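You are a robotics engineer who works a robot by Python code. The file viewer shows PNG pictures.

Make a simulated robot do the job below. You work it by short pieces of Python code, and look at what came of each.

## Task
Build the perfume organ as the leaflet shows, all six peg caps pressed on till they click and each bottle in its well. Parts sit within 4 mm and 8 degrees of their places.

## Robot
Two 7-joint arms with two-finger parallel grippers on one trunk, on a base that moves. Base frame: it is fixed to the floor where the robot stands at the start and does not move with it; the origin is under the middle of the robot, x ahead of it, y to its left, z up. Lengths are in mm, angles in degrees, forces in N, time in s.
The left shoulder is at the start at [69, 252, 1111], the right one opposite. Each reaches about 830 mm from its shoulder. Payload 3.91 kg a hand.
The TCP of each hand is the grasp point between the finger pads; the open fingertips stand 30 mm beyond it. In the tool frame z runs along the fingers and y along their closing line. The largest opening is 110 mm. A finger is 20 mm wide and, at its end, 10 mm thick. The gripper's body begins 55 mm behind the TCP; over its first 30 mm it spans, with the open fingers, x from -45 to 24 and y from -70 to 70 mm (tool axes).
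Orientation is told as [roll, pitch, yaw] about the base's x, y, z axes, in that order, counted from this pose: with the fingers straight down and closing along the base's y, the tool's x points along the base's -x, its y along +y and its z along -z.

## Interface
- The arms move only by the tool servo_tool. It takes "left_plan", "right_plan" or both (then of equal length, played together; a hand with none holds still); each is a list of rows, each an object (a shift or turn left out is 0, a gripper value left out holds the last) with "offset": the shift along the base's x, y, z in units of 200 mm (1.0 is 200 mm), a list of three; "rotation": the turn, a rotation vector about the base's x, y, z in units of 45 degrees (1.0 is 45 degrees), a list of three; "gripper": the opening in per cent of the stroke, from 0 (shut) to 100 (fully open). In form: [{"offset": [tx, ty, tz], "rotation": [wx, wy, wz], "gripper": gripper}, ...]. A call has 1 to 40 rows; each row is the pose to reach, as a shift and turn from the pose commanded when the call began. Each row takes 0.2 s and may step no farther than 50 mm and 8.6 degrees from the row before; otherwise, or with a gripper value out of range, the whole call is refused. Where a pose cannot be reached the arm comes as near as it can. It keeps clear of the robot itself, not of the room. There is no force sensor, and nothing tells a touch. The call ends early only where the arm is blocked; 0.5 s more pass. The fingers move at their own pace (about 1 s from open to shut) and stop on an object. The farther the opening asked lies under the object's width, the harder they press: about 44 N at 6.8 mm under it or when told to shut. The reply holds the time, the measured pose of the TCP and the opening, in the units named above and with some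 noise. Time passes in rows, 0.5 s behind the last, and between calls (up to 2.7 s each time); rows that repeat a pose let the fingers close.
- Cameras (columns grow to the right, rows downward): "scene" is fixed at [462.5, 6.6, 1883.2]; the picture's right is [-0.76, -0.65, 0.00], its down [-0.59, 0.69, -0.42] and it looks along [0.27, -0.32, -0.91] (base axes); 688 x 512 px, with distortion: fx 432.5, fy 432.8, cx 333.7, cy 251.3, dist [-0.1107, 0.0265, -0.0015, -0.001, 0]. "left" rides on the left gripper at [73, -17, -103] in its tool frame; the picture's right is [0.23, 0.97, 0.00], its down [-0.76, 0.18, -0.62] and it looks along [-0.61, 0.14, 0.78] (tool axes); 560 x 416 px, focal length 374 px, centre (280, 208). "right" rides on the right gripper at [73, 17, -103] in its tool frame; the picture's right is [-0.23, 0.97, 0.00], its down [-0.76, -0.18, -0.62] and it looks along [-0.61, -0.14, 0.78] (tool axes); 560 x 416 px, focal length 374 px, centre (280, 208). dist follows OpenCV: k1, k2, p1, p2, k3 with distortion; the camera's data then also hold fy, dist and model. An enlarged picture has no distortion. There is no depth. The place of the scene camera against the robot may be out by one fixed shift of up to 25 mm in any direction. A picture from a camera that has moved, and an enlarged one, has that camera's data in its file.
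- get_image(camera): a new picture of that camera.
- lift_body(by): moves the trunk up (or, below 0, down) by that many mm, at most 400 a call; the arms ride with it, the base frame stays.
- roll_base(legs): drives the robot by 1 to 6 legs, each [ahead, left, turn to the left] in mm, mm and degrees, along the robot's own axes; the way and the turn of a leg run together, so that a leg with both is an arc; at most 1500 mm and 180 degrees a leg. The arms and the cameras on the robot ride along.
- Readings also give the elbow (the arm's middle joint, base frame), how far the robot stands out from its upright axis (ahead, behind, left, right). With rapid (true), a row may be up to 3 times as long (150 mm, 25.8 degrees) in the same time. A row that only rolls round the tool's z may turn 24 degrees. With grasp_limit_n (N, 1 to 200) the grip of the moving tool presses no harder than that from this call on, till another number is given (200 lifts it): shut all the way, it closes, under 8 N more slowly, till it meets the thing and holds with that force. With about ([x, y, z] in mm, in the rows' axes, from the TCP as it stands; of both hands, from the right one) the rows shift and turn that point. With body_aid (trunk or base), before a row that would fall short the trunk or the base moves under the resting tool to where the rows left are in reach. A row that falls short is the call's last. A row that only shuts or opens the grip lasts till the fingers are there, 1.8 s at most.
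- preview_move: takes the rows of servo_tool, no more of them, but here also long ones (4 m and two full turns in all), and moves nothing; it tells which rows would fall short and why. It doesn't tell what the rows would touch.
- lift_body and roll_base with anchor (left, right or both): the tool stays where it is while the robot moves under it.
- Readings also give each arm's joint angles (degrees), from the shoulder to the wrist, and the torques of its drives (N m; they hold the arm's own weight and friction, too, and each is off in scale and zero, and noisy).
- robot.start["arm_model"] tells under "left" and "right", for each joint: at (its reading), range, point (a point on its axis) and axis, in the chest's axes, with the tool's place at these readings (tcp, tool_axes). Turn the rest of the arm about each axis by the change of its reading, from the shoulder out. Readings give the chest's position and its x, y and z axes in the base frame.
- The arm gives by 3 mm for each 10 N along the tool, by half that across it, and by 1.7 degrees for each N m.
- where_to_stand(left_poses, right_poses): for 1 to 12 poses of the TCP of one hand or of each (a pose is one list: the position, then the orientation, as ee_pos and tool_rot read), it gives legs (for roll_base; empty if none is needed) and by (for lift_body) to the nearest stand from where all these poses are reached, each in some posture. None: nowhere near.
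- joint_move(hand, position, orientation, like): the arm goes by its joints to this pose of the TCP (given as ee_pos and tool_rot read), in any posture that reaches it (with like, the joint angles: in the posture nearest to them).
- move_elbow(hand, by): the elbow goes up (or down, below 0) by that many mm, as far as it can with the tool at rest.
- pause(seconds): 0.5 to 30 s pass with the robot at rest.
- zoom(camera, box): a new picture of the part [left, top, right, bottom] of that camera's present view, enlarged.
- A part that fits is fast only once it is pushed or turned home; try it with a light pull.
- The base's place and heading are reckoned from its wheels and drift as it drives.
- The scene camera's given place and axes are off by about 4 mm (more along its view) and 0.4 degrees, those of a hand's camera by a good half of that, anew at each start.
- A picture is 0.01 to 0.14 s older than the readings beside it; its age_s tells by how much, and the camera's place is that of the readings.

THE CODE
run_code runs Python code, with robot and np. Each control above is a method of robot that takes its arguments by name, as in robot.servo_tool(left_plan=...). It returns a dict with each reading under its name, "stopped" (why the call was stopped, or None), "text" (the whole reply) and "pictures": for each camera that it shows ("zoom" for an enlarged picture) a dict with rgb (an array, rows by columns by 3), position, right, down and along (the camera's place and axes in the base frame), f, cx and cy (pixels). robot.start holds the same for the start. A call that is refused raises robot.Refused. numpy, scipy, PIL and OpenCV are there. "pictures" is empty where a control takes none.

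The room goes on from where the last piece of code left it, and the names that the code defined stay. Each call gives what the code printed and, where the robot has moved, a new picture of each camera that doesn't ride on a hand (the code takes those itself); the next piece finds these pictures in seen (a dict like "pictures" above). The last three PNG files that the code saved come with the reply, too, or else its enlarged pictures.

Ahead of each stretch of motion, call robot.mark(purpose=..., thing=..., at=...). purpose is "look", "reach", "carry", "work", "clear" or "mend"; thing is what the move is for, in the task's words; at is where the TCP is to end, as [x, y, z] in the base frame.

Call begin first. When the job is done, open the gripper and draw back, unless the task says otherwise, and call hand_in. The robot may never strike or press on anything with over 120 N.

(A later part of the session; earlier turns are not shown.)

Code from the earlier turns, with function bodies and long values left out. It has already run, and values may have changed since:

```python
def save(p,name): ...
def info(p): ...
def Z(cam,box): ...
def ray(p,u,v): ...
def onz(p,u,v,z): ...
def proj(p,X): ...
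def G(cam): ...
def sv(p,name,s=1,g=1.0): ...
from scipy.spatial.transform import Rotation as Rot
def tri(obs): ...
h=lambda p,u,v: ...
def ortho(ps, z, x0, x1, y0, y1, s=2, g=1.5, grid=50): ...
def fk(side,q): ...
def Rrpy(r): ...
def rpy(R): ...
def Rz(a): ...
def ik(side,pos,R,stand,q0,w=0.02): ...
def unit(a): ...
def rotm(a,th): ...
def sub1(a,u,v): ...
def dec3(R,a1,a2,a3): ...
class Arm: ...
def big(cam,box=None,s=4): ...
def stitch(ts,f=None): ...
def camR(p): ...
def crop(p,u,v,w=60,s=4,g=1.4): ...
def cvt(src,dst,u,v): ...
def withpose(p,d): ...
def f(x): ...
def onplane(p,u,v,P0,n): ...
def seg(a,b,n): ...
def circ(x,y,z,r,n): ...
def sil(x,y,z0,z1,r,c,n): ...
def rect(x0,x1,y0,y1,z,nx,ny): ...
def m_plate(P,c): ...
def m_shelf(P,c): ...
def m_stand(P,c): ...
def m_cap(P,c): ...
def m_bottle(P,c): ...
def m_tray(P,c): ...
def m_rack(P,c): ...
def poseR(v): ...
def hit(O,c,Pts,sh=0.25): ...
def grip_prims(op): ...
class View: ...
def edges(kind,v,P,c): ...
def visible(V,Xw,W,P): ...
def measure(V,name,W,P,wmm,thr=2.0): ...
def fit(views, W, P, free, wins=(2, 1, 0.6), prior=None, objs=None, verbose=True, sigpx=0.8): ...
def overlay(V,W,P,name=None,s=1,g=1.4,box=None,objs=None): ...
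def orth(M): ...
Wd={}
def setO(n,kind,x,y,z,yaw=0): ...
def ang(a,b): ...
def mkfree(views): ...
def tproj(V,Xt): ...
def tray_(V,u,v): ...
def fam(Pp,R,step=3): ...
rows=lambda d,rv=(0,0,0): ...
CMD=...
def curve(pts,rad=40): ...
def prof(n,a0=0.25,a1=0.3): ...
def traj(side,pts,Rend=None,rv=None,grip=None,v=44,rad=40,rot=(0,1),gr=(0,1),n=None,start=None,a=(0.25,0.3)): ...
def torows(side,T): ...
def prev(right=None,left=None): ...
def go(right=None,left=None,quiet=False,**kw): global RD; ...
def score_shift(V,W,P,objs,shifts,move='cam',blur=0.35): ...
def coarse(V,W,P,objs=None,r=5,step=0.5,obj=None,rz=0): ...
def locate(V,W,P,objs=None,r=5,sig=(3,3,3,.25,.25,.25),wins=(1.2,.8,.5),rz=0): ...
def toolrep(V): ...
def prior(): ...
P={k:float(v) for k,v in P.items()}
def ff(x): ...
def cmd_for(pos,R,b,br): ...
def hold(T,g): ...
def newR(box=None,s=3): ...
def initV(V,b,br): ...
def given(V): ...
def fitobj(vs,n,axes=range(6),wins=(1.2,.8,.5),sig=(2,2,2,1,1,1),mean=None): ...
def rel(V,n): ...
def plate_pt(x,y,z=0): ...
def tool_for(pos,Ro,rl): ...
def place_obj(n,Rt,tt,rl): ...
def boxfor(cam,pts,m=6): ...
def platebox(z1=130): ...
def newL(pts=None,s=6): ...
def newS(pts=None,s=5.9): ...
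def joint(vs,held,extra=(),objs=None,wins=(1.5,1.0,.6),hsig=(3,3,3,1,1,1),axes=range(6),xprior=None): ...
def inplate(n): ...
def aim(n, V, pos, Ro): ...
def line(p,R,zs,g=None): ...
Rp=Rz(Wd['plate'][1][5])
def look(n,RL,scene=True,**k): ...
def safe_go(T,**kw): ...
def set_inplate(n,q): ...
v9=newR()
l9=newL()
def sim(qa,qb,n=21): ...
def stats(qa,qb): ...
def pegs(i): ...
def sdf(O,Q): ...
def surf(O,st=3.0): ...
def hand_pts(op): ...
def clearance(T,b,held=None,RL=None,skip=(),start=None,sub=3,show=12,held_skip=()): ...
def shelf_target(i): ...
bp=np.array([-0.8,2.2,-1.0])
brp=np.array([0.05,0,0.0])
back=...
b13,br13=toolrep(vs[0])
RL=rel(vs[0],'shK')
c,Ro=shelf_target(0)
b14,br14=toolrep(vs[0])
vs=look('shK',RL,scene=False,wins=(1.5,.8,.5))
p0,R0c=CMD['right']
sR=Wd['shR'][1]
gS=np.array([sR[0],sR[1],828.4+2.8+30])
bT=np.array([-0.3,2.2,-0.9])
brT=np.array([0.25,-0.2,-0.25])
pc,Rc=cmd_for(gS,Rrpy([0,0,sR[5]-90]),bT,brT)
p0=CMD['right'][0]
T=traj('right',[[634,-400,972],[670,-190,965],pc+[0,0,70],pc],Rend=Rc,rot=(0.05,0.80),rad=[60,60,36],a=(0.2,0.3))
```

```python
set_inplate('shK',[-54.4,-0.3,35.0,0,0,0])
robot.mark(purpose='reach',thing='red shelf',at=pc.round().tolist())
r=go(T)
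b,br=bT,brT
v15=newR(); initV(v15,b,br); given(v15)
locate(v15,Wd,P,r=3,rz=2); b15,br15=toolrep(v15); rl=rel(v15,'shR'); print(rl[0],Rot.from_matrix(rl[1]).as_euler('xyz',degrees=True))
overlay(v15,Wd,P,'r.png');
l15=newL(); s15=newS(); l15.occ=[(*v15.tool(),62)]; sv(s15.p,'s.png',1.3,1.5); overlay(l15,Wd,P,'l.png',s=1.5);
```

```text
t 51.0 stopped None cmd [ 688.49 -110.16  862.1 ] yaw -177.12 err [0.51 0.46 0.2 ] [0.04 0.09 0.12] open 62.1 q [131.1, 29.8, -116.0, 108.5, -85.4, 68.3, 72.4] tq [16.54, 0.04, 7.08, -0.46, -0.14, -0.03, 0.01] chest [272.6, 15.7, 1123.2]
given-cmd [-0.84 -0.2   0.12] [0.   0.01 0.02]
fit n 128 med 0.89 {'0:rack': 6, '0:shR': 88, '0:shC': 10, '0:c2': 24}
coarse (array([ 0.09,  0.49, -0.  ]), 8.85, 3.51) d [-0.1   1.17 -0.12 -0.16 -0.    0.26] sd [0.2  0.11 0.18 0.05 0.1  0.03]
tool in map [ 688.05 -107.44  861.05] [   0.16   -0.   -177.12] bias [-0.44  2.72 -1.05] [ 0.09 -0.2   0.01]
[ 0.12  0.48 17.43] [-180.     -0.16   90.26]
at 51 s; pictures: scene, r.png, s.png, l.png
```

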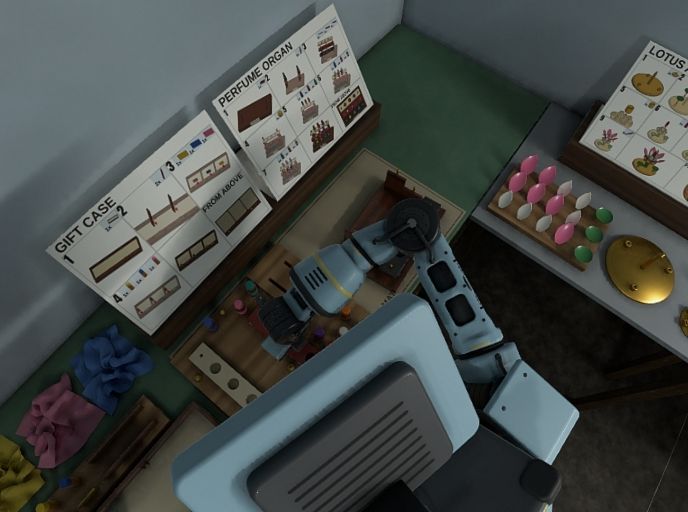

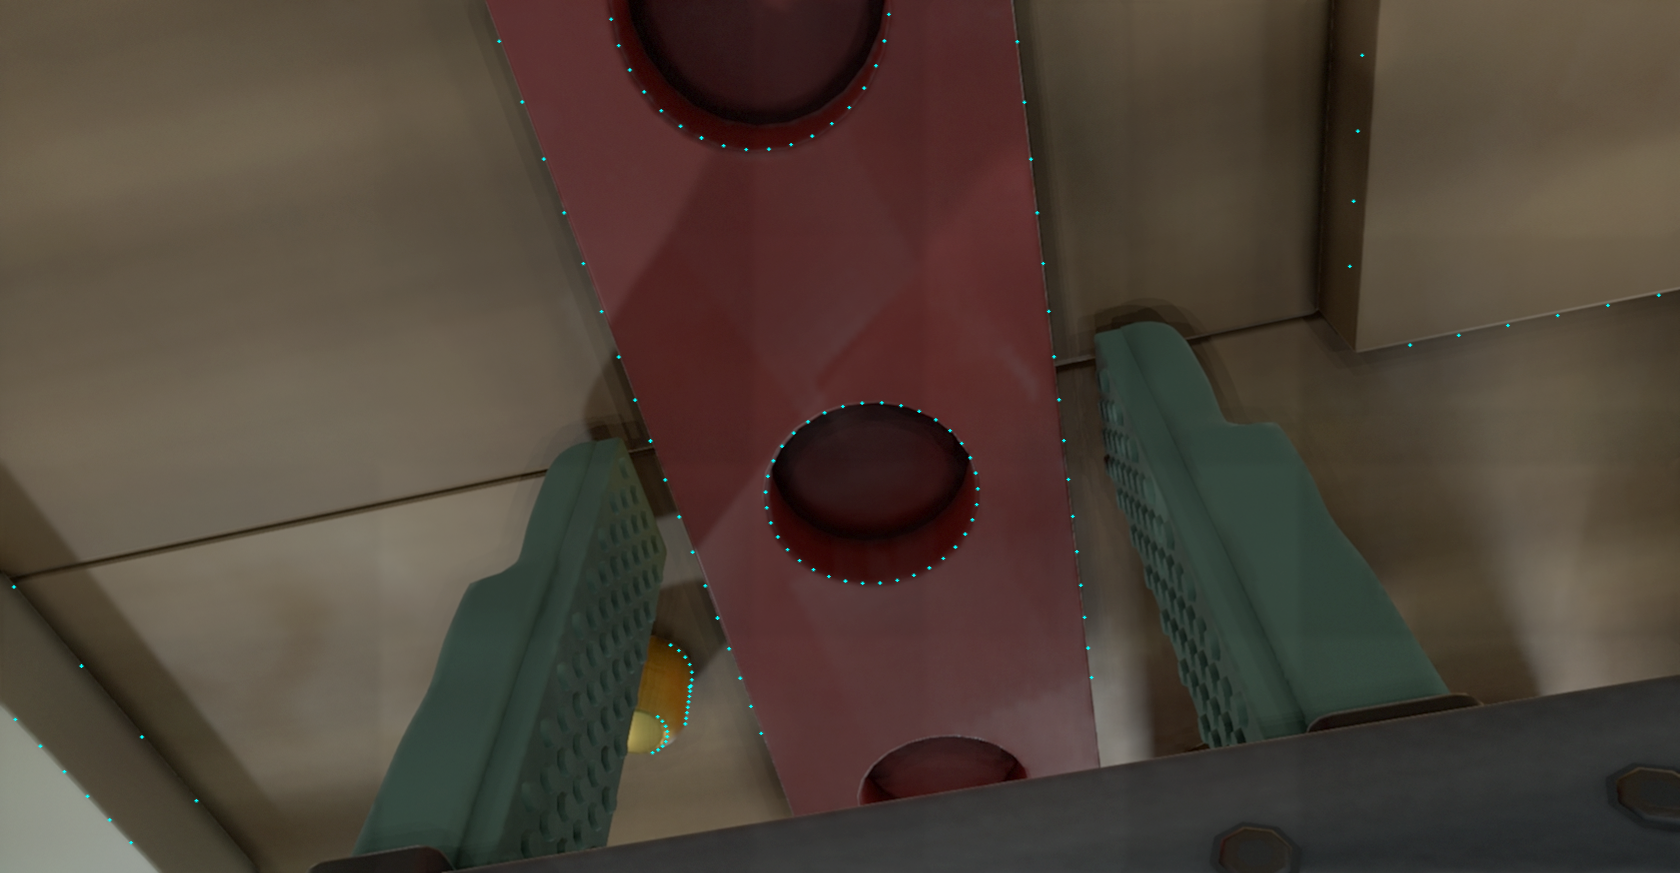

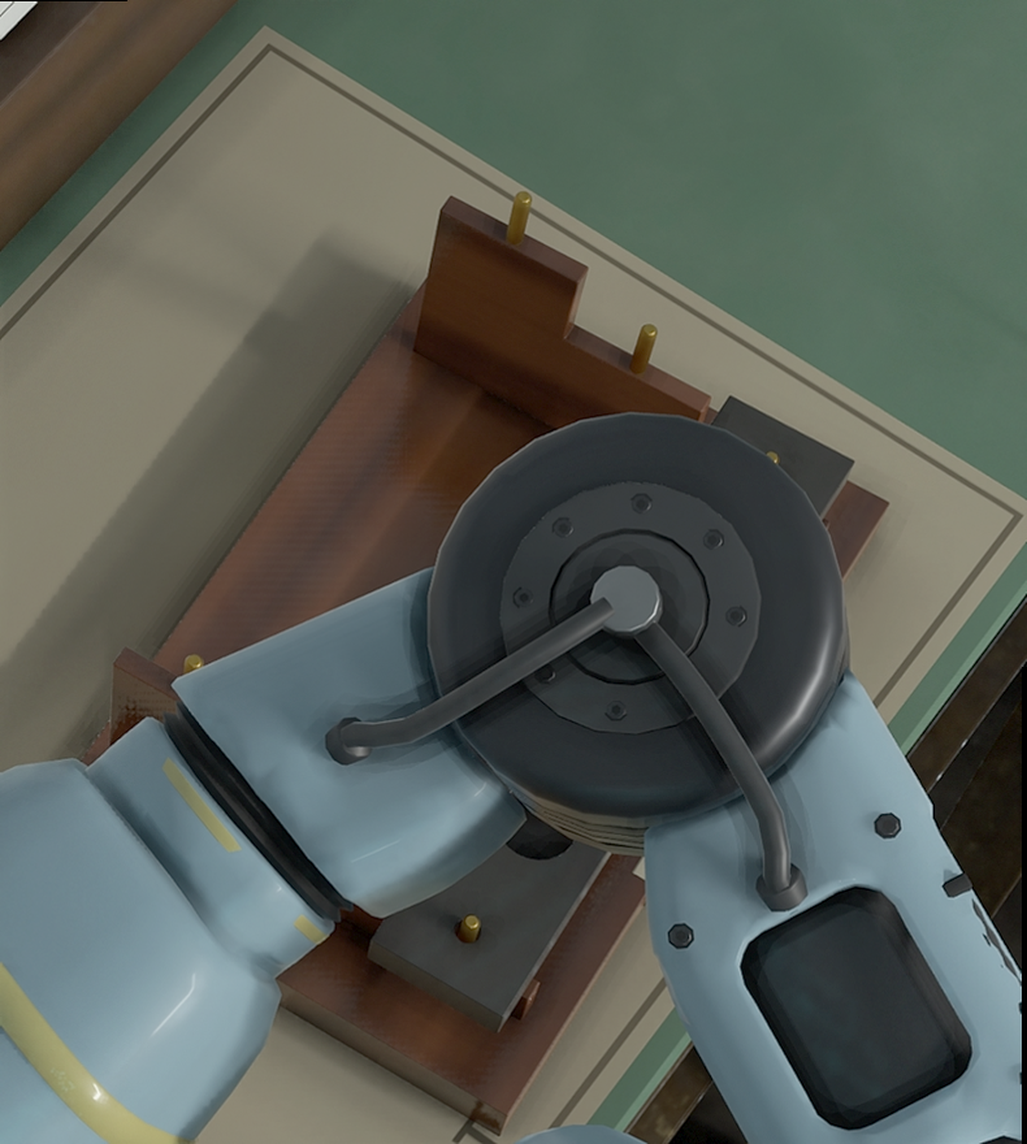

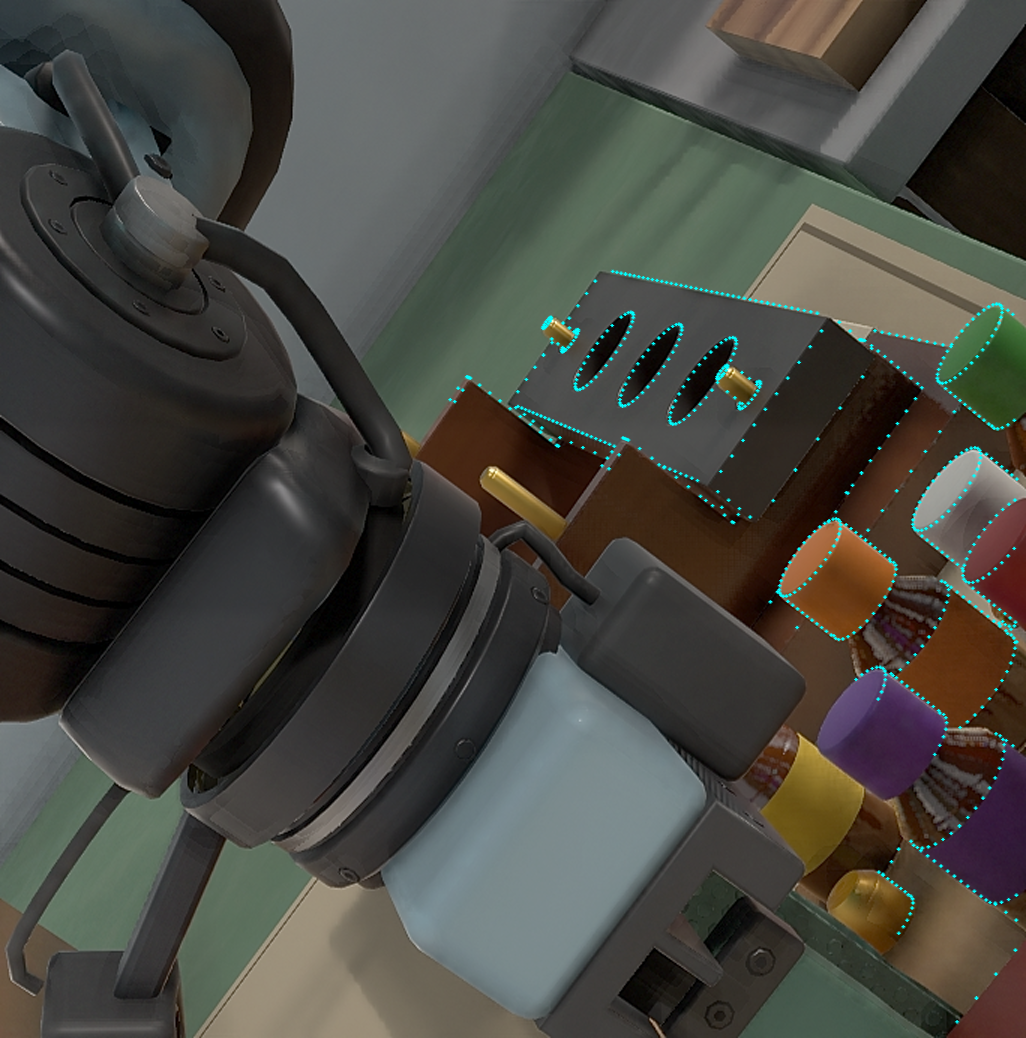

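```python
p0,R0c=CMD['right']
r=go([(p0,R0c,0)])
b,br=b15,br15
v16=newR(); initV(v16,b,br)
joint([v16],['shR'],axes=(0,1,5),wins=(1.2,.8,.5)); toolrep(v16); RL=rel(v16,'shR'); print(RL[0],Rot.from_matrix(RL[1]).as_euler('xyz',degrees=True))
c,Ro=shelf_target(1)
bp=np.array([1.9,3.3,-0.2]); brp=np.array([0.4,0.28,-0.1])
tt,Rt=tool_for(c+[0,0,P['ph']+8]+Rp@[-1.0,0,0],Ro,RL); pc,Rc=cmd_for(tt,Rt,bp,brp)
T=traj('right',[p0+[0,0,125],[680,-300,1012],pc+[-5,20,48],pc],Rend=Rc,rot=(0.17,0.82),rad=[55,100,30],a=(0.22,0.3))
for t_ in T: print(t_[0],rpy(t_[1])[2].round())
clearance(T,bp,'shR',RL,show=25); prev(T+back[2:5])
```

```text
t 52.0 stopped None cmd [ 688.49 -110.16  862.1 ] yaw -177.12 err [0.31 0.56 0.1 ] [-0.06  0.08  0.22] open 49.1 q [131.1, 29.8, -116.0, 108.5, -85.4, 68.4, 72.5] tq [16.54, 0.49, 7.15, -0.78, 0.09, 0.03, -0.09] chest [272.6, 15.7, 1123.2]
fit n 94 med 0.63 {'0:rack': 6, '0:shR': 77, '0:shC': 11}
right moved [-1.22 -0.48  0.12  0.14 -0.22  0.05]
shR [ 687.5  -107.96  843.62    0.      0.    -87.22] moved [-0.69  0.    0.    0.    0.    0.16] sd [0.25 0.44 0.16]
tool in map [ 687.22 -107.71  860.9 ] [   0.03    0.22 -177.07] bias [-1.27  2.45 -1.2 ] [ 0.23 -0.43  0.05]
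[ 0.2   0.25 17.28] [179.78  -0.03  90.15]
[ 688.49 -110.16  867.37] -177.0
[ 688.49 -110.16  878.46] -177.0
[ 688.49 -110.16  895.38] -177.0
[ 688.49 -110.16  918.12] -177.0
[ 688.45 -111.2   946.28] -177.0
[ 687.95 -122.23  973.25] -171.0
[ 686.89 -146.1   989.83] -162.0
[ 685.6  -174.9   995.59] -154.0
[ 684.29 -204.08  999.42] -146.0
[ 683.11 -233.31 1002.95] -138.0
[ 682.17 -262.62 1005.85] -130.0
[ 681.49 -291.99 1008.12] -122.0
[ 681.07 -321.41 1009.71] -114.0
[ 680.93 -350.86 1010.63] -106.0
[ 681.05 -380.33 1010.87] -97.0
[ 681.4  -409.79 1010.54] -89.0
[ 681.78 -438.99 1010.15] -82.0
[ 682.2  -464.76 1008.83] -82.0
[ 683.36 -483.84  999.42] -82.0
[ 684.84 -494.04  985.65] -82.0
[ 686.08 -499.16  973.72] -82.0
[ 686.92 -502.51  965.67] -82.0
[ 687.35 -504.23  961.54] -82.0
clearance {'held-tray': (1.6, 0.3), 'held-stR': (3.2, 23.0), 'held-stL': (3.6, 23.0), 'hand-tray': (5.1, 0.3), 'held-red': (11.1, 1.3), 'held-c2': (11.2, 1.3), 'held-pink': (12.2, 0.3), 'held-purple': (17.7, 2.7), 'hand-c2': (19.5, 1.0), 'hand-purple': (24.4, 0.3)}
preview 26 rows: every row is in reach
at 52 s; pictures: scene, 477_zoom.png, 478_zoom.png, 479_zoom.png
```

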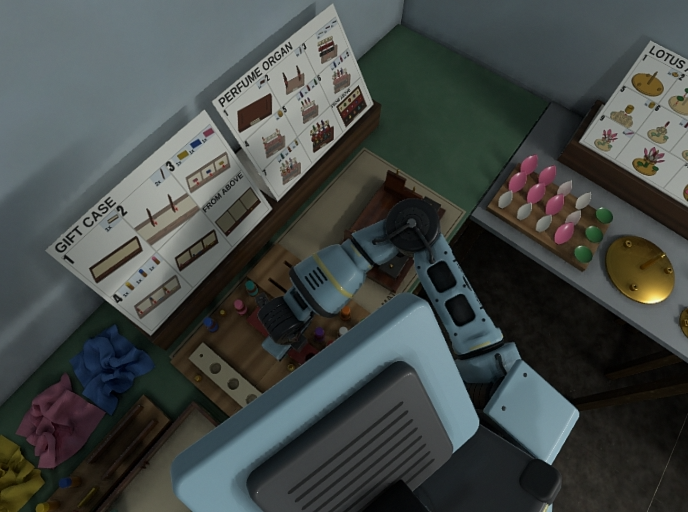

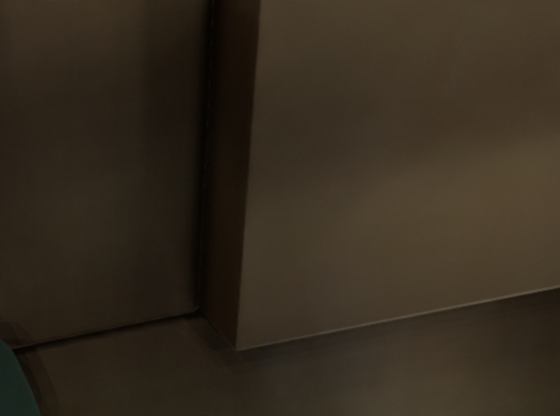

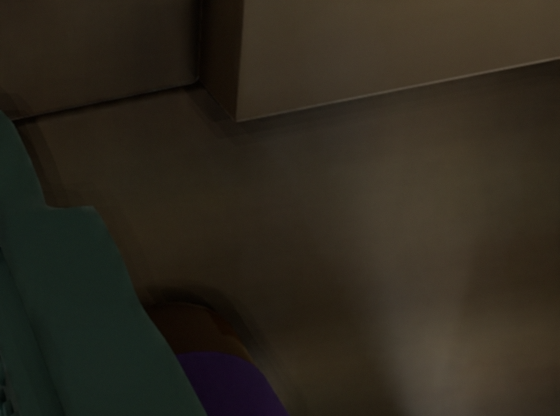

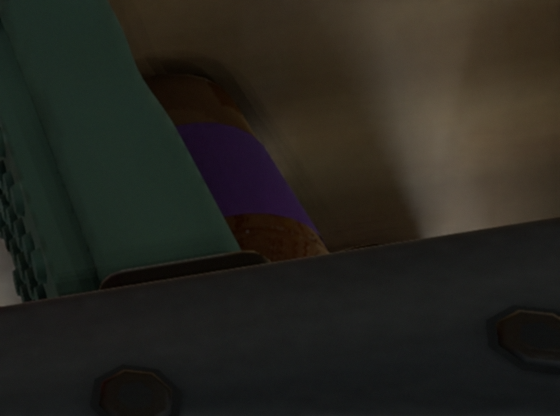

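```python
robot.mark(purpose='carry',thing='red shelf',at=(pc-[0,0,32]).round().tolist())
r=go(T)
b,br=bp,brp
vs=look('shR',RL,wins=(2.5,1.5,.8,.5)); b17,br17=toolrep(vs[0]); print(rel(vs[0],'shR')[0], Wd['shR'][1][:3]-c)
overlay(vs[0],Wd,P,'r.png'); overlay(vs[1],Wd,P,'l.png',s=1.6); overlay(vs[2],Wd,P,'s.png',s=1.4);
```

```text
t 57.0 stopped None cmd [ 687.35 -504.23  961.54] yaw -82.36 err [ 0.95 -0.87 -0.24] [ 0.11 -0.03 -0.24] open 49.1 q [141.9, 78.6, -109.9, 94.6, -85.6, 91.9, -82.0] tq [11.11, -5.12, 8.08, -0.23, -0.07, -0.08, -0.03] chest [272.9, 16.2, 1119.9]
given-cmd [-0.26 -0.79 -1.86] [ 0.15 -0.06 -0.22]
fit n 2322 med 0.51 
right moved [-1.53  0.3  -1.01 -0.05 -0.3   0.07]
left moved [ 0.09  0.32  1.37  0.09 -0.04 -0.04]
scene moved [-0.12 -0.04  0.04  0.01 -0.01 -0.06]
shR [ 688.64 -501.02  942.04    0.17    0.28    7.05] moved [-0.83 -0.38 -2.03  0.17  0.28 -0.34] sd [0.04 0.06 0.04 0.02 0.15 0.03]
in plate [ -1.58  -0.26 100.43   0.17   0.28  -0.26]
tool in map [ 688.38 -500.73  960.38] [  0.33   0.14 -82.39] bias [ 1.03  3.5  -1.16] [ 0.35 -0.02 -0.02]
[-0.36  0.11 18.35] [-1.82 -0.51 30.53]
at 57 s; pictures: scene, r.png, l.png, s.png
```

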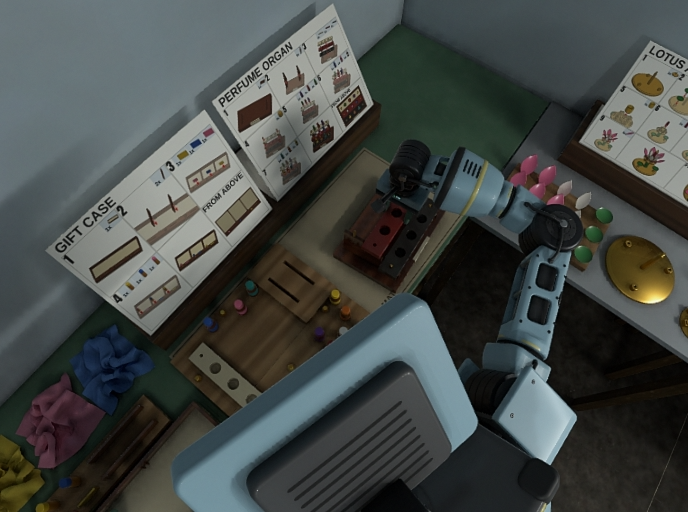

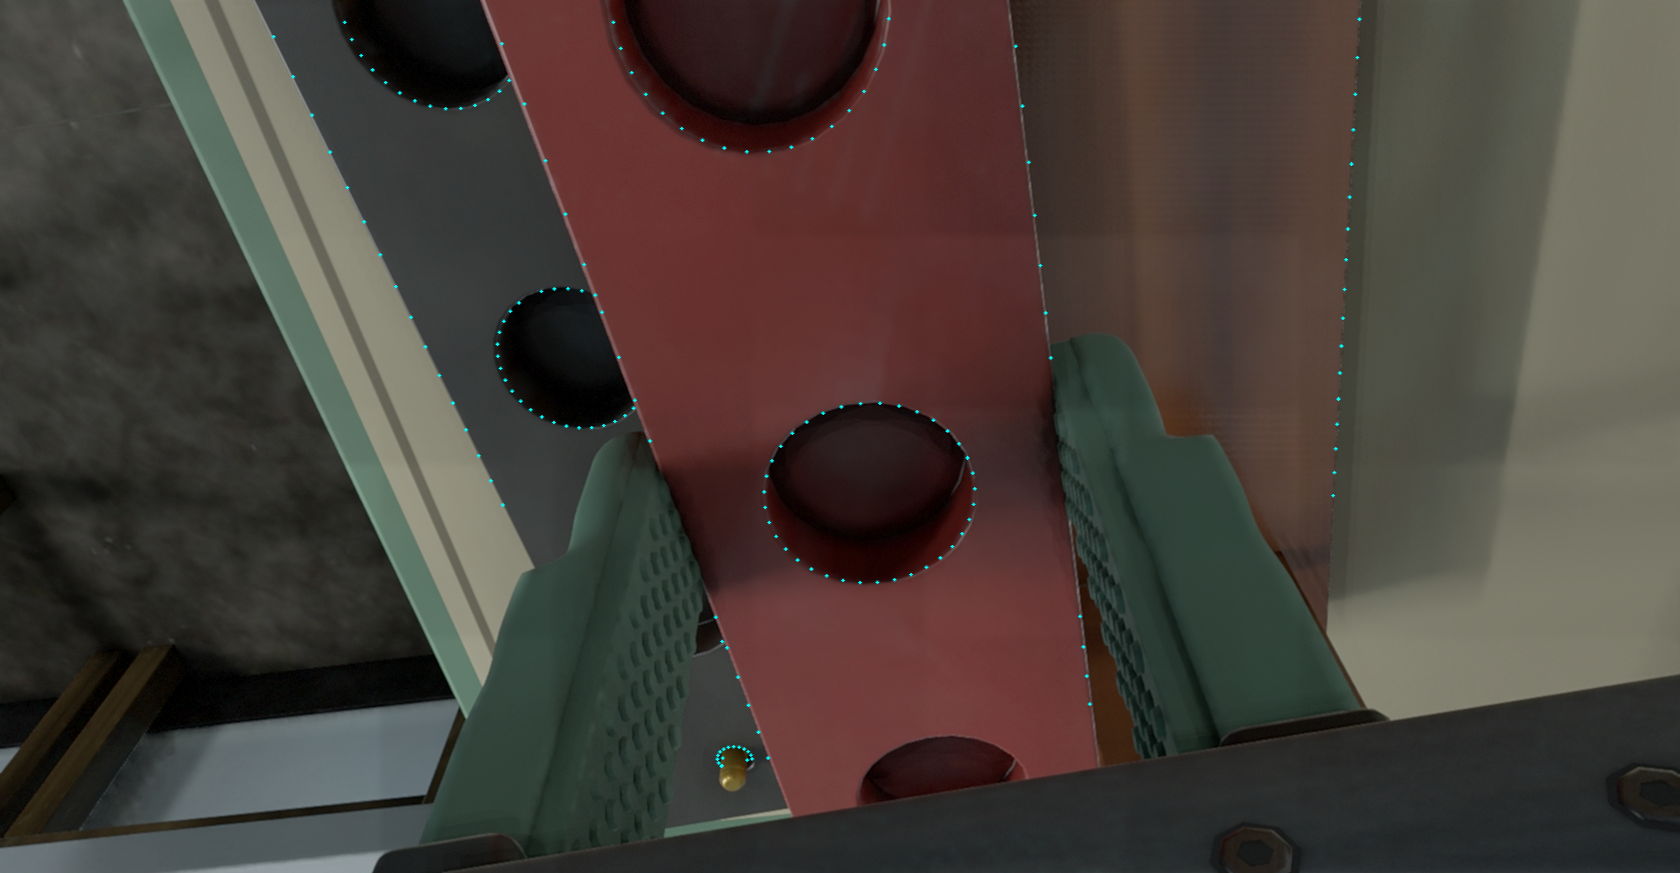

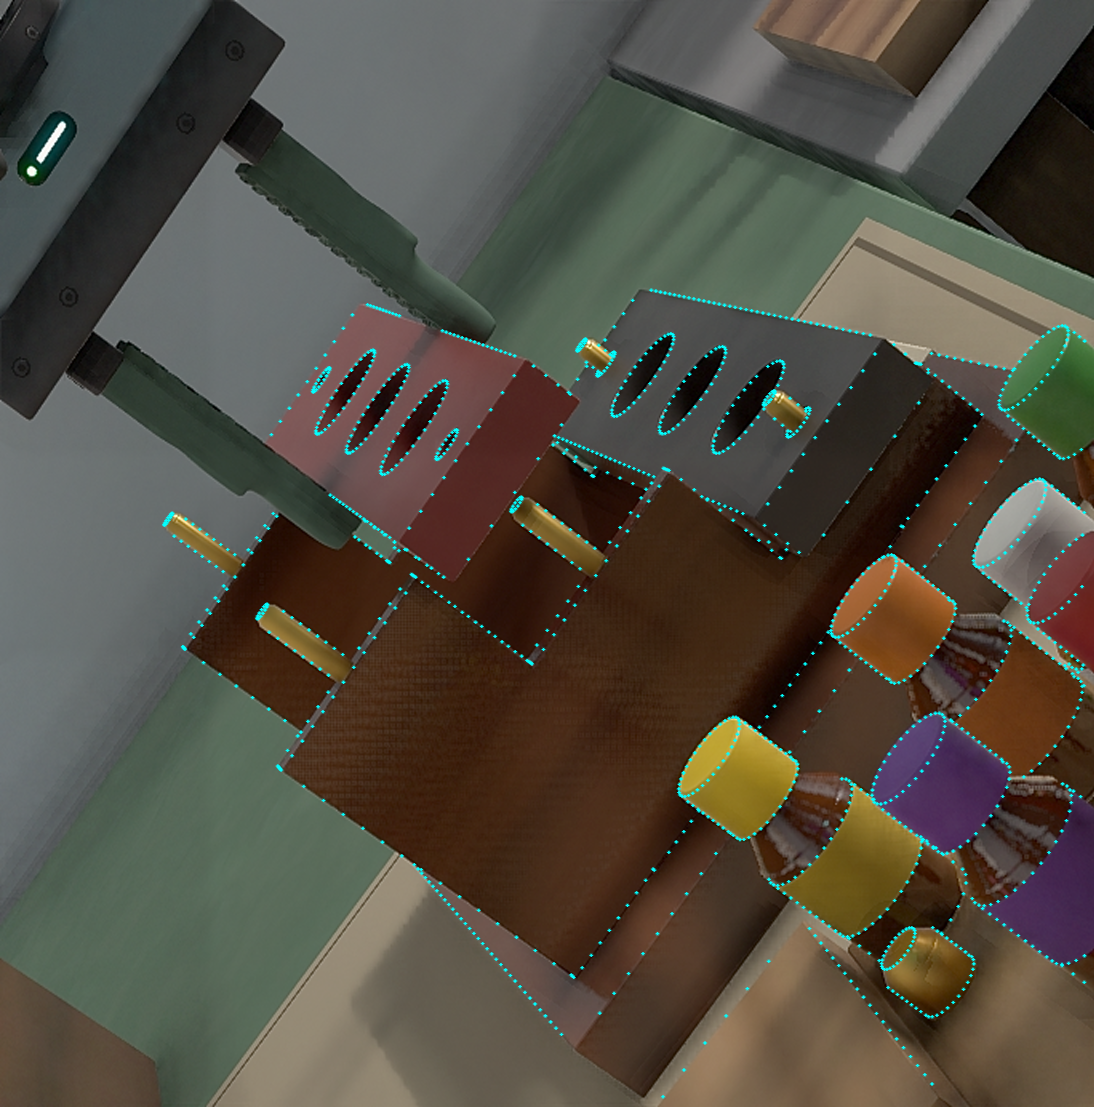

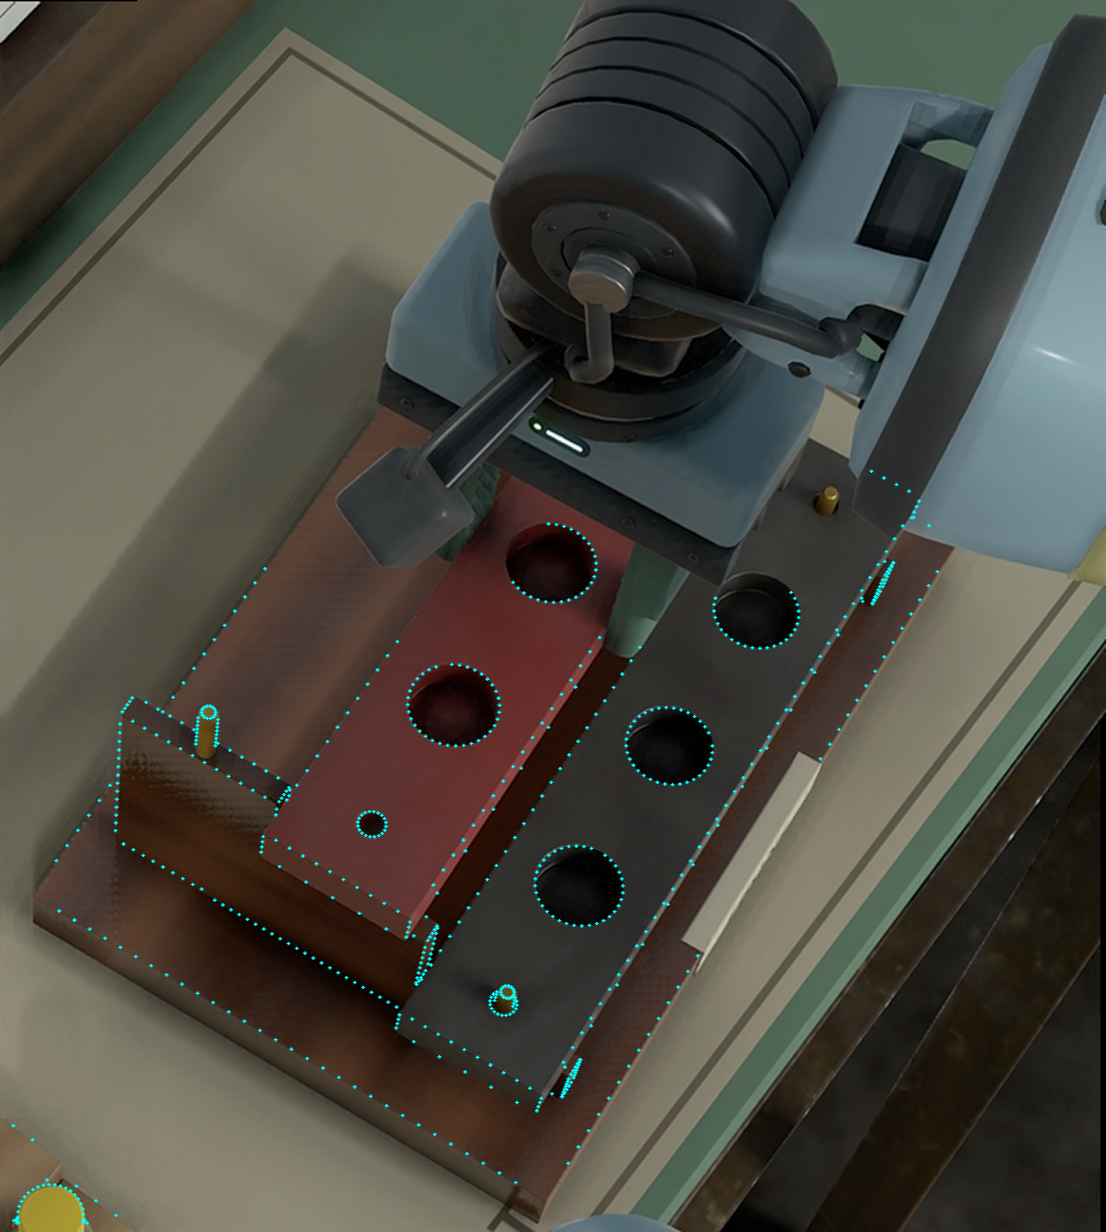

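```python
RL=rel(vs[0],'shR'); b,br=b17,br17
pc,Rc=aim('shR',vs[0],c,Ro); print(pc-CMD['right'][0])
r=go(line(pc,Rc,[29.5,27,24,20]))
vs=look('shR',RL,wins=(2,1.2,.8,.5)); b18,br18=toolrep(vs[0]); e=Wd['shR'][1][:3]-c; print(e)
overlay(vs[1],Wd,P,'l.png',s=1.6);
```

```text
[  1.73   0.55 -30.53]
t 58.2 stopped None cmd [ 689.08 -503.68  951.02] yaw -82.02 err [ 1.32 -0.42 -1.22] [ 0.05  0.24 -0.18] open 49.1 q [140.5, 78.2, -110.1, 94.4, -86.0, 90.3, -82.4] tq [11.12, -5.02, 8.13, -0.68, 0.0, -0.16, -0.12] chest [272.8, 16.1, 1119.9]
given-cmd [-0.02 -0.1  -0.24] [ 0.07  0.24 -0.04]
fit n 2256 med 0.53 
right moved [ 1.07 -0.36  0.18  0.11  0.26  0.01]
left moved [-0.1   0.2   1.45  0.1  -0.07 -0.05]
scene moved [-0.05 -0.02  0.07  0.01 -0.01 -0.06]
shR [ 691.   -500.63  931.57    0.1     0.23    7.48] moved [ 0.53 -0.12  0.06  0.1   0.23  0.09] sd [0.04 0.07 0.04 0.02 0.15 0.03]
in plate [ 0.8  -0.18 89.96  0.1   0.23  0.16]
tool in map [ 690.72 -500.34  949.9 ] [  0.36   0.1  -82.04] bias [ 1.64  3.34 -1.12] [ 0.46  0.24 -0.02]
[ 0.53 -0.12 20.06]
at 58 s; pictures: scene, l.png
```

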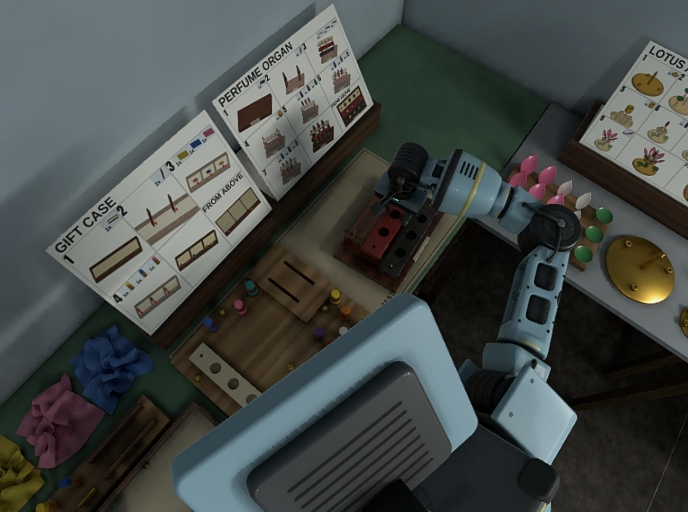

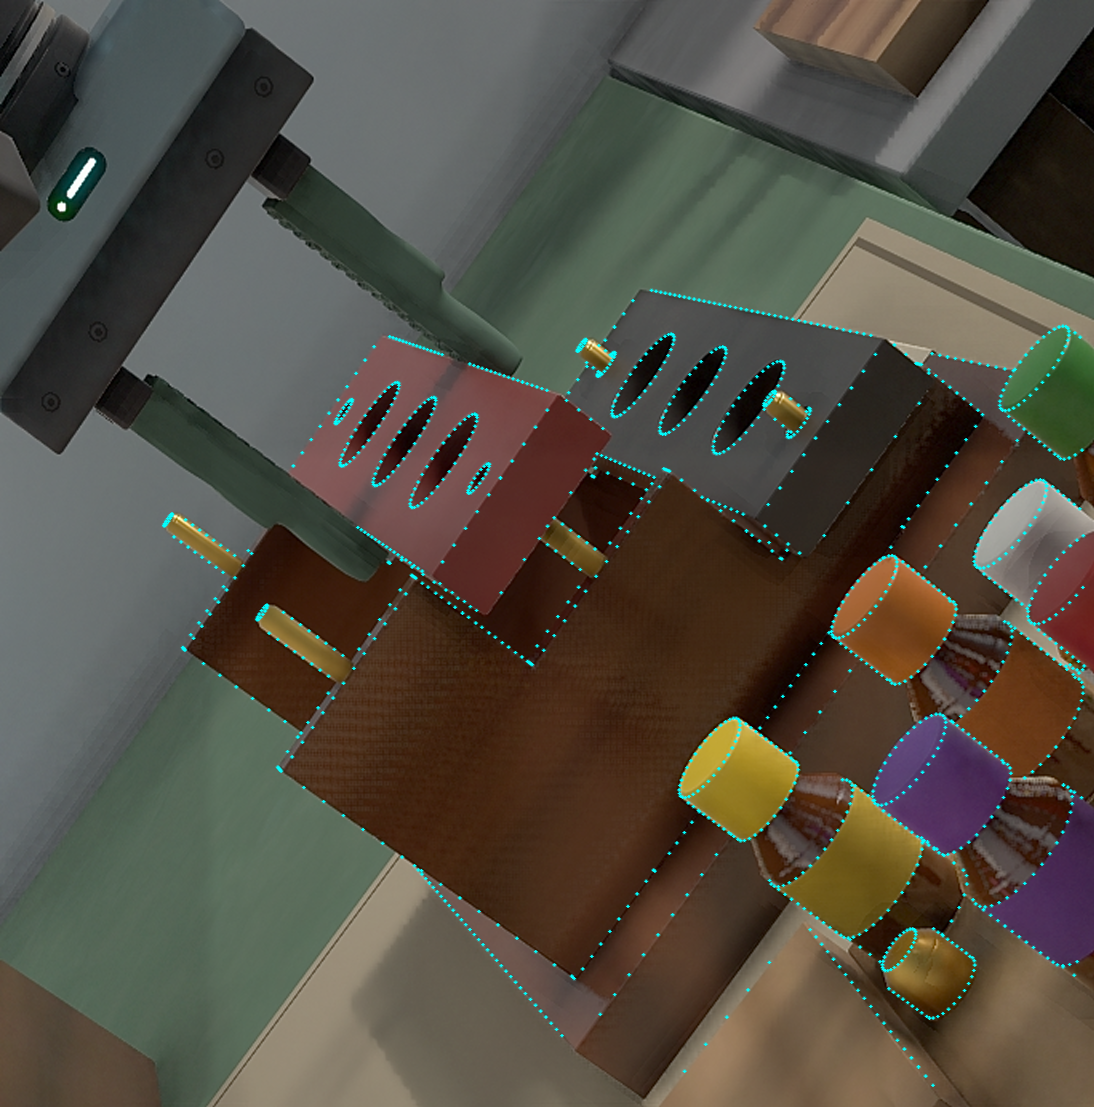

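```python
b,br=b18,br18
pc=CMD['right'][0]-e+[0.2,0,0]; Rc=CMD['right'][1]
r=go(line(pc,Rc,[14,7,2,-0.9]))
vs=look('shR',RL,wins=(1.5,.8,.5)); print(Wd['shR'][1][:3]-c)
assert abs(Wd['shR'][1][2]-c[2])<1.0
p0,R0c=CMD['right']
robot.mark(purpose='clear',thing='red shelf',at=(p0+[0,0,50]).round().tolist())
r=go([(p0+[0,0,0.3],R0c,62),(p0+[0,0,16],R0c,62),(p0+[0,0,46],R0c,62)])
sC=Wd['shC'][1]; gS=np.array([sC[0],sC[1],828.4+3.2+30])
bT=np.array([-0.3,2.3,-0.9]); brT=np.array([0.2,-0.2,-0.1])
pc,Rc=cmd_for(gS,Rrpy([0,0,sC[5]-90]),bT,brT); p0=CMD['right'][0]
T=traj('right',[[682,-410,1008],[695,-200,985],pc+[0,0,75],pc],Rend=Rc,rot=(0.1,0.80),rad=[60,60,42],a=(0.2,0.3))
clearance(T,bT,show=25); t_=prev(T); overlay(vs[1],Wd,P,'l.png',s=1.3);
```

```text
t 59.2 stopped None cmd [ 688.75 -503.56  930.06] yaw -82.02 err [ 0.35 -0.74  1.54] [ 0.15  0.25 -0.08] open 49.1 q [138.1, 78.4, -110.7, 94.6, -86.7, 87.5, -82.5] tq [9.86, -4.92, 7.52, -0.5, 0.11, -0.06, -0.08] chest [272.7, 16.3, 1119.9]
given-cmd [ 0.18 -1.16  1.49] [0.16 0.21 0.05]
fit n 2221 med 0.57 
right moved [ 0.43 -0.7   1.38  0.05 -0.   -0.07]
left moved [-0.05  0.42  1.45  0.09 -0.05 -0.04]
scene moved [-0.04 -0.03 -0.    0.01 -0.01 -0.06]
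shR [ 691.01 -501.15  911.95    0.07    0.46    7.59] moved [ 0.35 -0.64  1.36 -0.07  0.22  0.2 ] sd [0.04 0.07 0.05 0.02 0.16 0.03]
in plate [ 0.75 -0.7  70.35  0.07  0.46  0.28]
[ 0.54 -0.64  0.44]
t 60.5 stopped None cmd [ 688.75 -503.56  976.06] yaw -82.02 err [ 0.15 -0.94  0.14] [ 0.15  0.25 -0.08] open 62.3 q [141.3, 78.1, -106.8, 94.0, -85.4, 94.3, -82.4] tq [10.55, -5.31, 7.63, -0.21, -0.08, -0.04, 0.02] chest [272.8, 16.3, 1119.9]
clearance {'hand-tray': (3.1, 21.0), 'hand-shC': (6.0, 19.7), 'hand-stL': (17.1, 4.7)}
preview 21 rows: every row is in reach
at 61 s; pictures: scene, l.png
```

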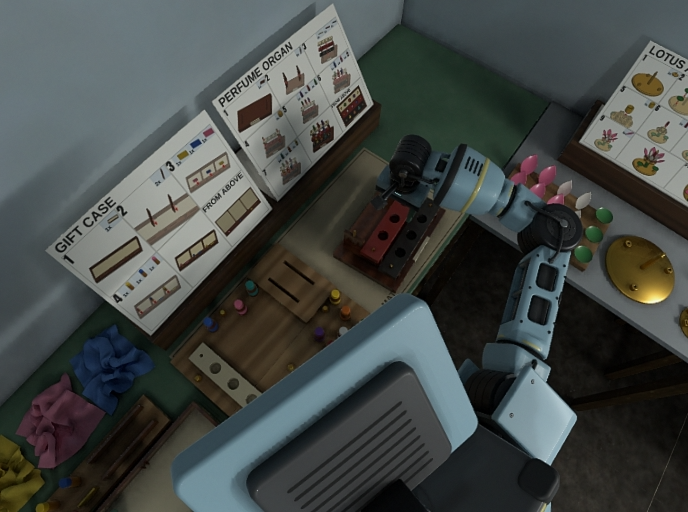

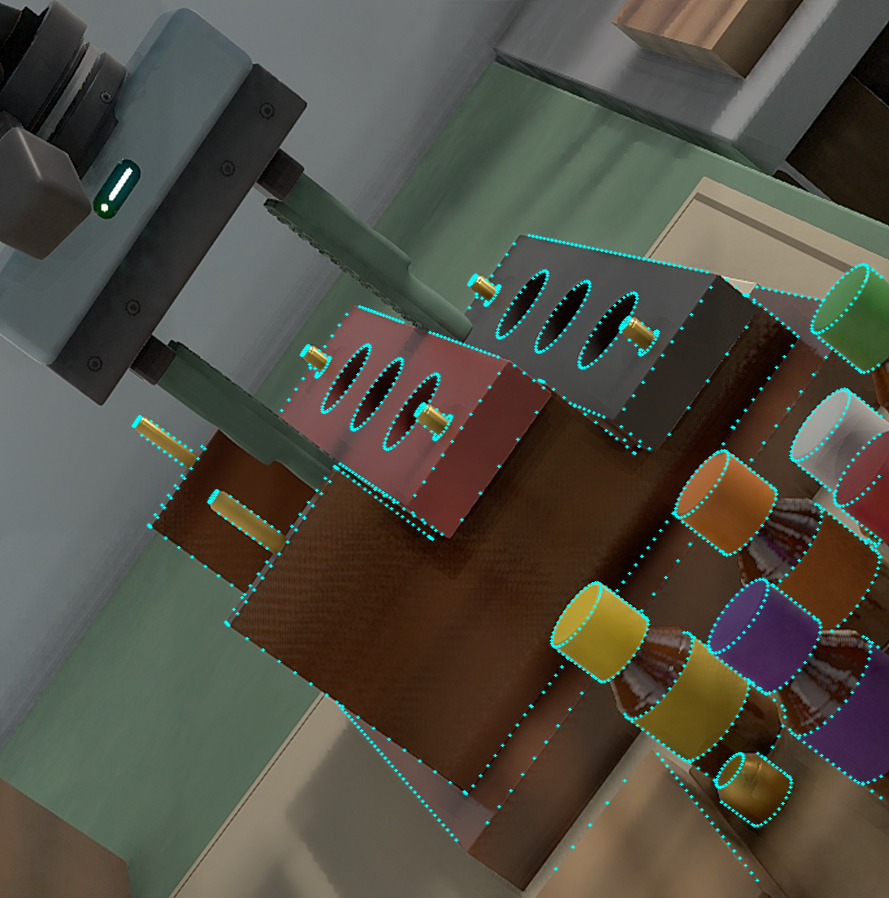

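```python
v19=newR(); initV(v19,b,br); l19=newL(); s19=newS()
for V in (l19,s19): V.occ=[(*v19.tool(),v19.op)]
joint([v19,l19,s19],['shK','shR'],wins=(1.5,.8,.5),hsig=(1,1,1,.3,.1,.5)); print(inplate('shK'),inplate('shR'))
robot.mark(purpose='reach',thing='cream shelf',at=pc.round().tolist())
r=go(T)
b,br=bT,brT
v20=newR(); initV(v20,b,br); given(v20)
locate(v20,Wd,P,r=3,rz=2); b20,br20=toolrep(v20); rl=rel(v20,'shC'); print(rl[0],Rot.from_matrix(rl[1]).as_euler('xyz',degrees=True))
overlay(v20,Wd,P,'r.png');
```

```text
fit n 2449 med 0.46 
right moved [-0.48  0.88 -0.96 -0.33 -0.02  0.06]
left moved [-0.03  0.25  0.2  -0.   -0.01 -0.03]
scene moved [-0.01 -0.06  0.06 -0.   -0.   -0.02]
shK [ 636.61 -507.85  877.19   -0.01   -0.02    7.39] moved [ 0.35 -0.07  0.59 -0.01 -0.02  0.07] sd [0.03 0.07 0.06 0.02 0.08 0.02]
shR [ 691.06 -500.93  912.18    0.01    0.47    7.65] moved [ 0.05  0.22  0.23 -0.06  0.01  0.06] sd [0.04 0.07 0.05 0.02 0.08 0.02]
[-54.07  -0.42  35.59  -0.01  -0.02   0.07] [ 0.83 -0.48 70.58  0.01  0.47  0.34]
t 65.1 stopped None cmd [726.54  48.45 862.5 ] yaw -177.60 err [ 0.46 -0.25  1.4 ] [-0.11  0.09 -0.1 ] open 62.3 q [128.2, 2.8, -112.2, 81.4, -76.9, 70.6, 72.2] tq [18.06, 0.58, 6.88, -1.48, -0.12, -0.06, 0.03] chest [273.1, 15.2, 1118.6]
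given-cmd [ 1.51 -0.8  -0.17] [-0.09  0.03 -0.03]
fit n 99 med 0.78 {'0:tray': 9, '0:shC': 90}
coarse (array([-0.19, -0.98,  0.  ]), 9.49, 3.59) d [-0.62 -1.59  0.1   0.34 -0.22 -0.04] sd [0.29 0.21 0.24 0.1  0.14 0.05]
tool in map [726.03  49.83 861.47] [  -0.33    0.23 -177.74] bias [-0.51  1.38 -1.03] [ 0.54 -0.42 -0.14]
[ 0.18 -0.81 17.86] [179.77   0.33  89.96]
at 65 s; pictures: scene, r.png
```

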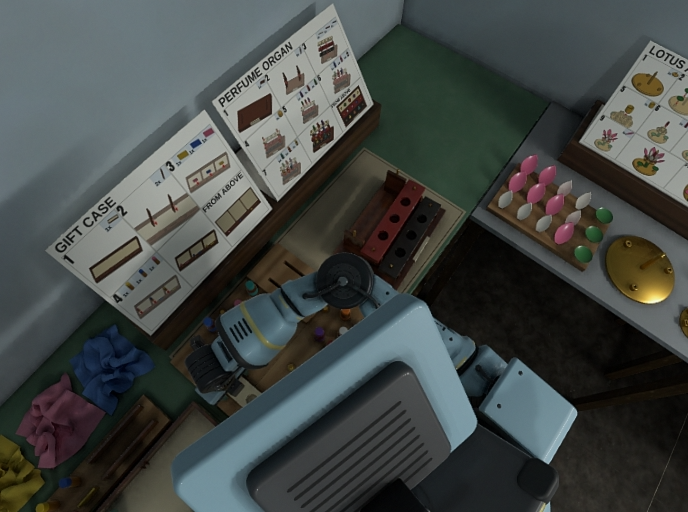

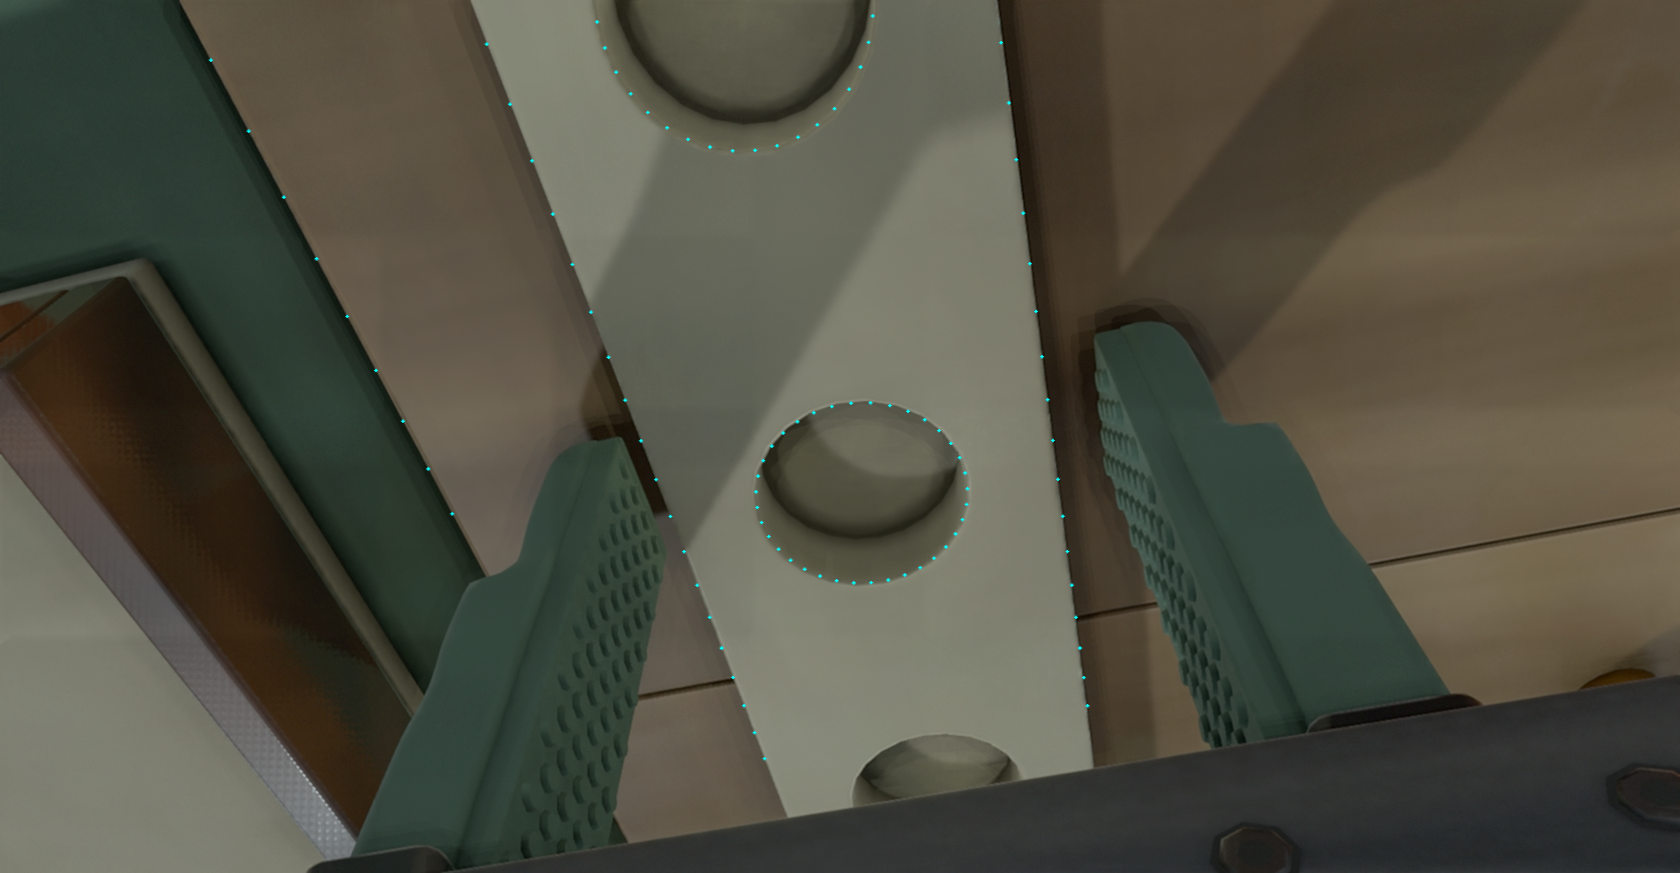

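```python
s20=newS(); sv(s20.p,'s0.png',1.5,1.5)
s20.masks=[[0,790,330,900]]
joint([s20,l19,v19,v9,l9],['stL','stR'],objs=None,wins=(1,.6),hsig=(.5,.5,.3,.5,.15,.3)) if False else None
for V in (s20,l19): V.objs=['plate','stL','stR','shK','shR']
joint([s20,l19],['stL','stR'],wins=(1,.6),hsig=(.5,.3,.3,.5,.15,.3)); print(inplate('stL'),inplate('stR'))
for i in range(3):
    a_,b_=pegs(i); print(a_,b_,np.linalg.norm(a_-b_),ang(b_,a_)-90)
overlay(s20,Wd,P,'s.png',s=1.8)
p0,R0c=CMD['right']
r=go([(p0,R0c,0)])
b,br=b20,br20
RL=(np.array([0.18,0.15,18.2]),Rot.from_euler('xyz',[180,0.0,90.05],degrees=True).as_matrix())
c,Ro=shelf_target(2)
bp=np.array([1.2,3.4,-1.0]); brp=np.array([0.3,0.1,-0.05])
tt,Rt=tool_for(c+[0,0,P['ph']+8],Ro,RL); pc,Rc=cmd_for(tt,Rt,bp,brp)
T=traj('right',[p0+[0,0,130],[730,-260,1030],pc+[-3,20,40],pc],Rend=Rc,rot=(0.17,0.82),rad=[60,100,28],a=(0.22,0.3))
clearance(T,bp,'shC',RL,show=25); t_=prev(T+back[2:5])
```

```text
fit n 1876 med 0.42 {'0:plate': 99, '0:stL': 190, '0:stR': 188, '0:shK': 268, '0:shR': 269, '1:plate': 84, '1:stL': 179, '1:stR': 111, '1:shK': 219, '1:shR': 269}
scene moved [-0.02 -0.07  0.05 -0.   -0.   -0.02]
left moved [-0.17  0.68  0.37  0.01  0.01  0.01]
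stL [ 677.23 -397.06  841.91   -0.31   -0.09    7.59] moved [ 0.05  0.06 -0.01  0.16  0.01  0.05] sd [0.06 0.13 0.06 0.1  0.04 0.08]
stR [ 703.86 -604.33  841.52   -0.09    0.08    7.33] moved [-0.05  0.22 -0.01 -0.08  0.04 -0.01] sd [0.08 0.16 0.09 0.12 0.06 0.09]
[  0.33 104.31   0.3   -0.31  -0.09   0.27] [   0.36 -104.67   -0.08   -0.09    0.08    0.02]
[ 622.83 -404.06  885.88] [ 649.58 -611.24  885.66] 208.8949884754086 7.356065822661449
[ 677.06 -396.65  920.87] [ 703.96 -604.19  920.48] 209.27282073443715 7.384926200508559
[ 731.28 -389.24  955.85] [ 758.33 -597.14  955.31] 209.65083187168133 7.413682611225354
t 66.4 stopped None cmd [726.54  48.45 862.5 ] yaw -177.60 err [0.06 0.05 1.5 ] [-0.11 -0.01 -0.  ] open 49.2 q [128.2, 2.8, -112.2, 81.5, -77.0, 70.5, 72.3] tq [18.31, 1.74, 6.87, -1.81, 0.03, 0.04, -0.07] chest [273.0, 15.1, 1118.6]
clearance {'held-tray': (1.3, 0.3), 'hand-tray': (5.3, 0.3), 'held-stL': (8.7, 23.0), 'held-stR': (10.3, 23.0), 'held-c4': (11.5, 0.3), 'held-c5': (15.6, 1.3)}
preview 26 rows: every row is in reach
at 66 s; pictures: scene, s0.png, s.png
```

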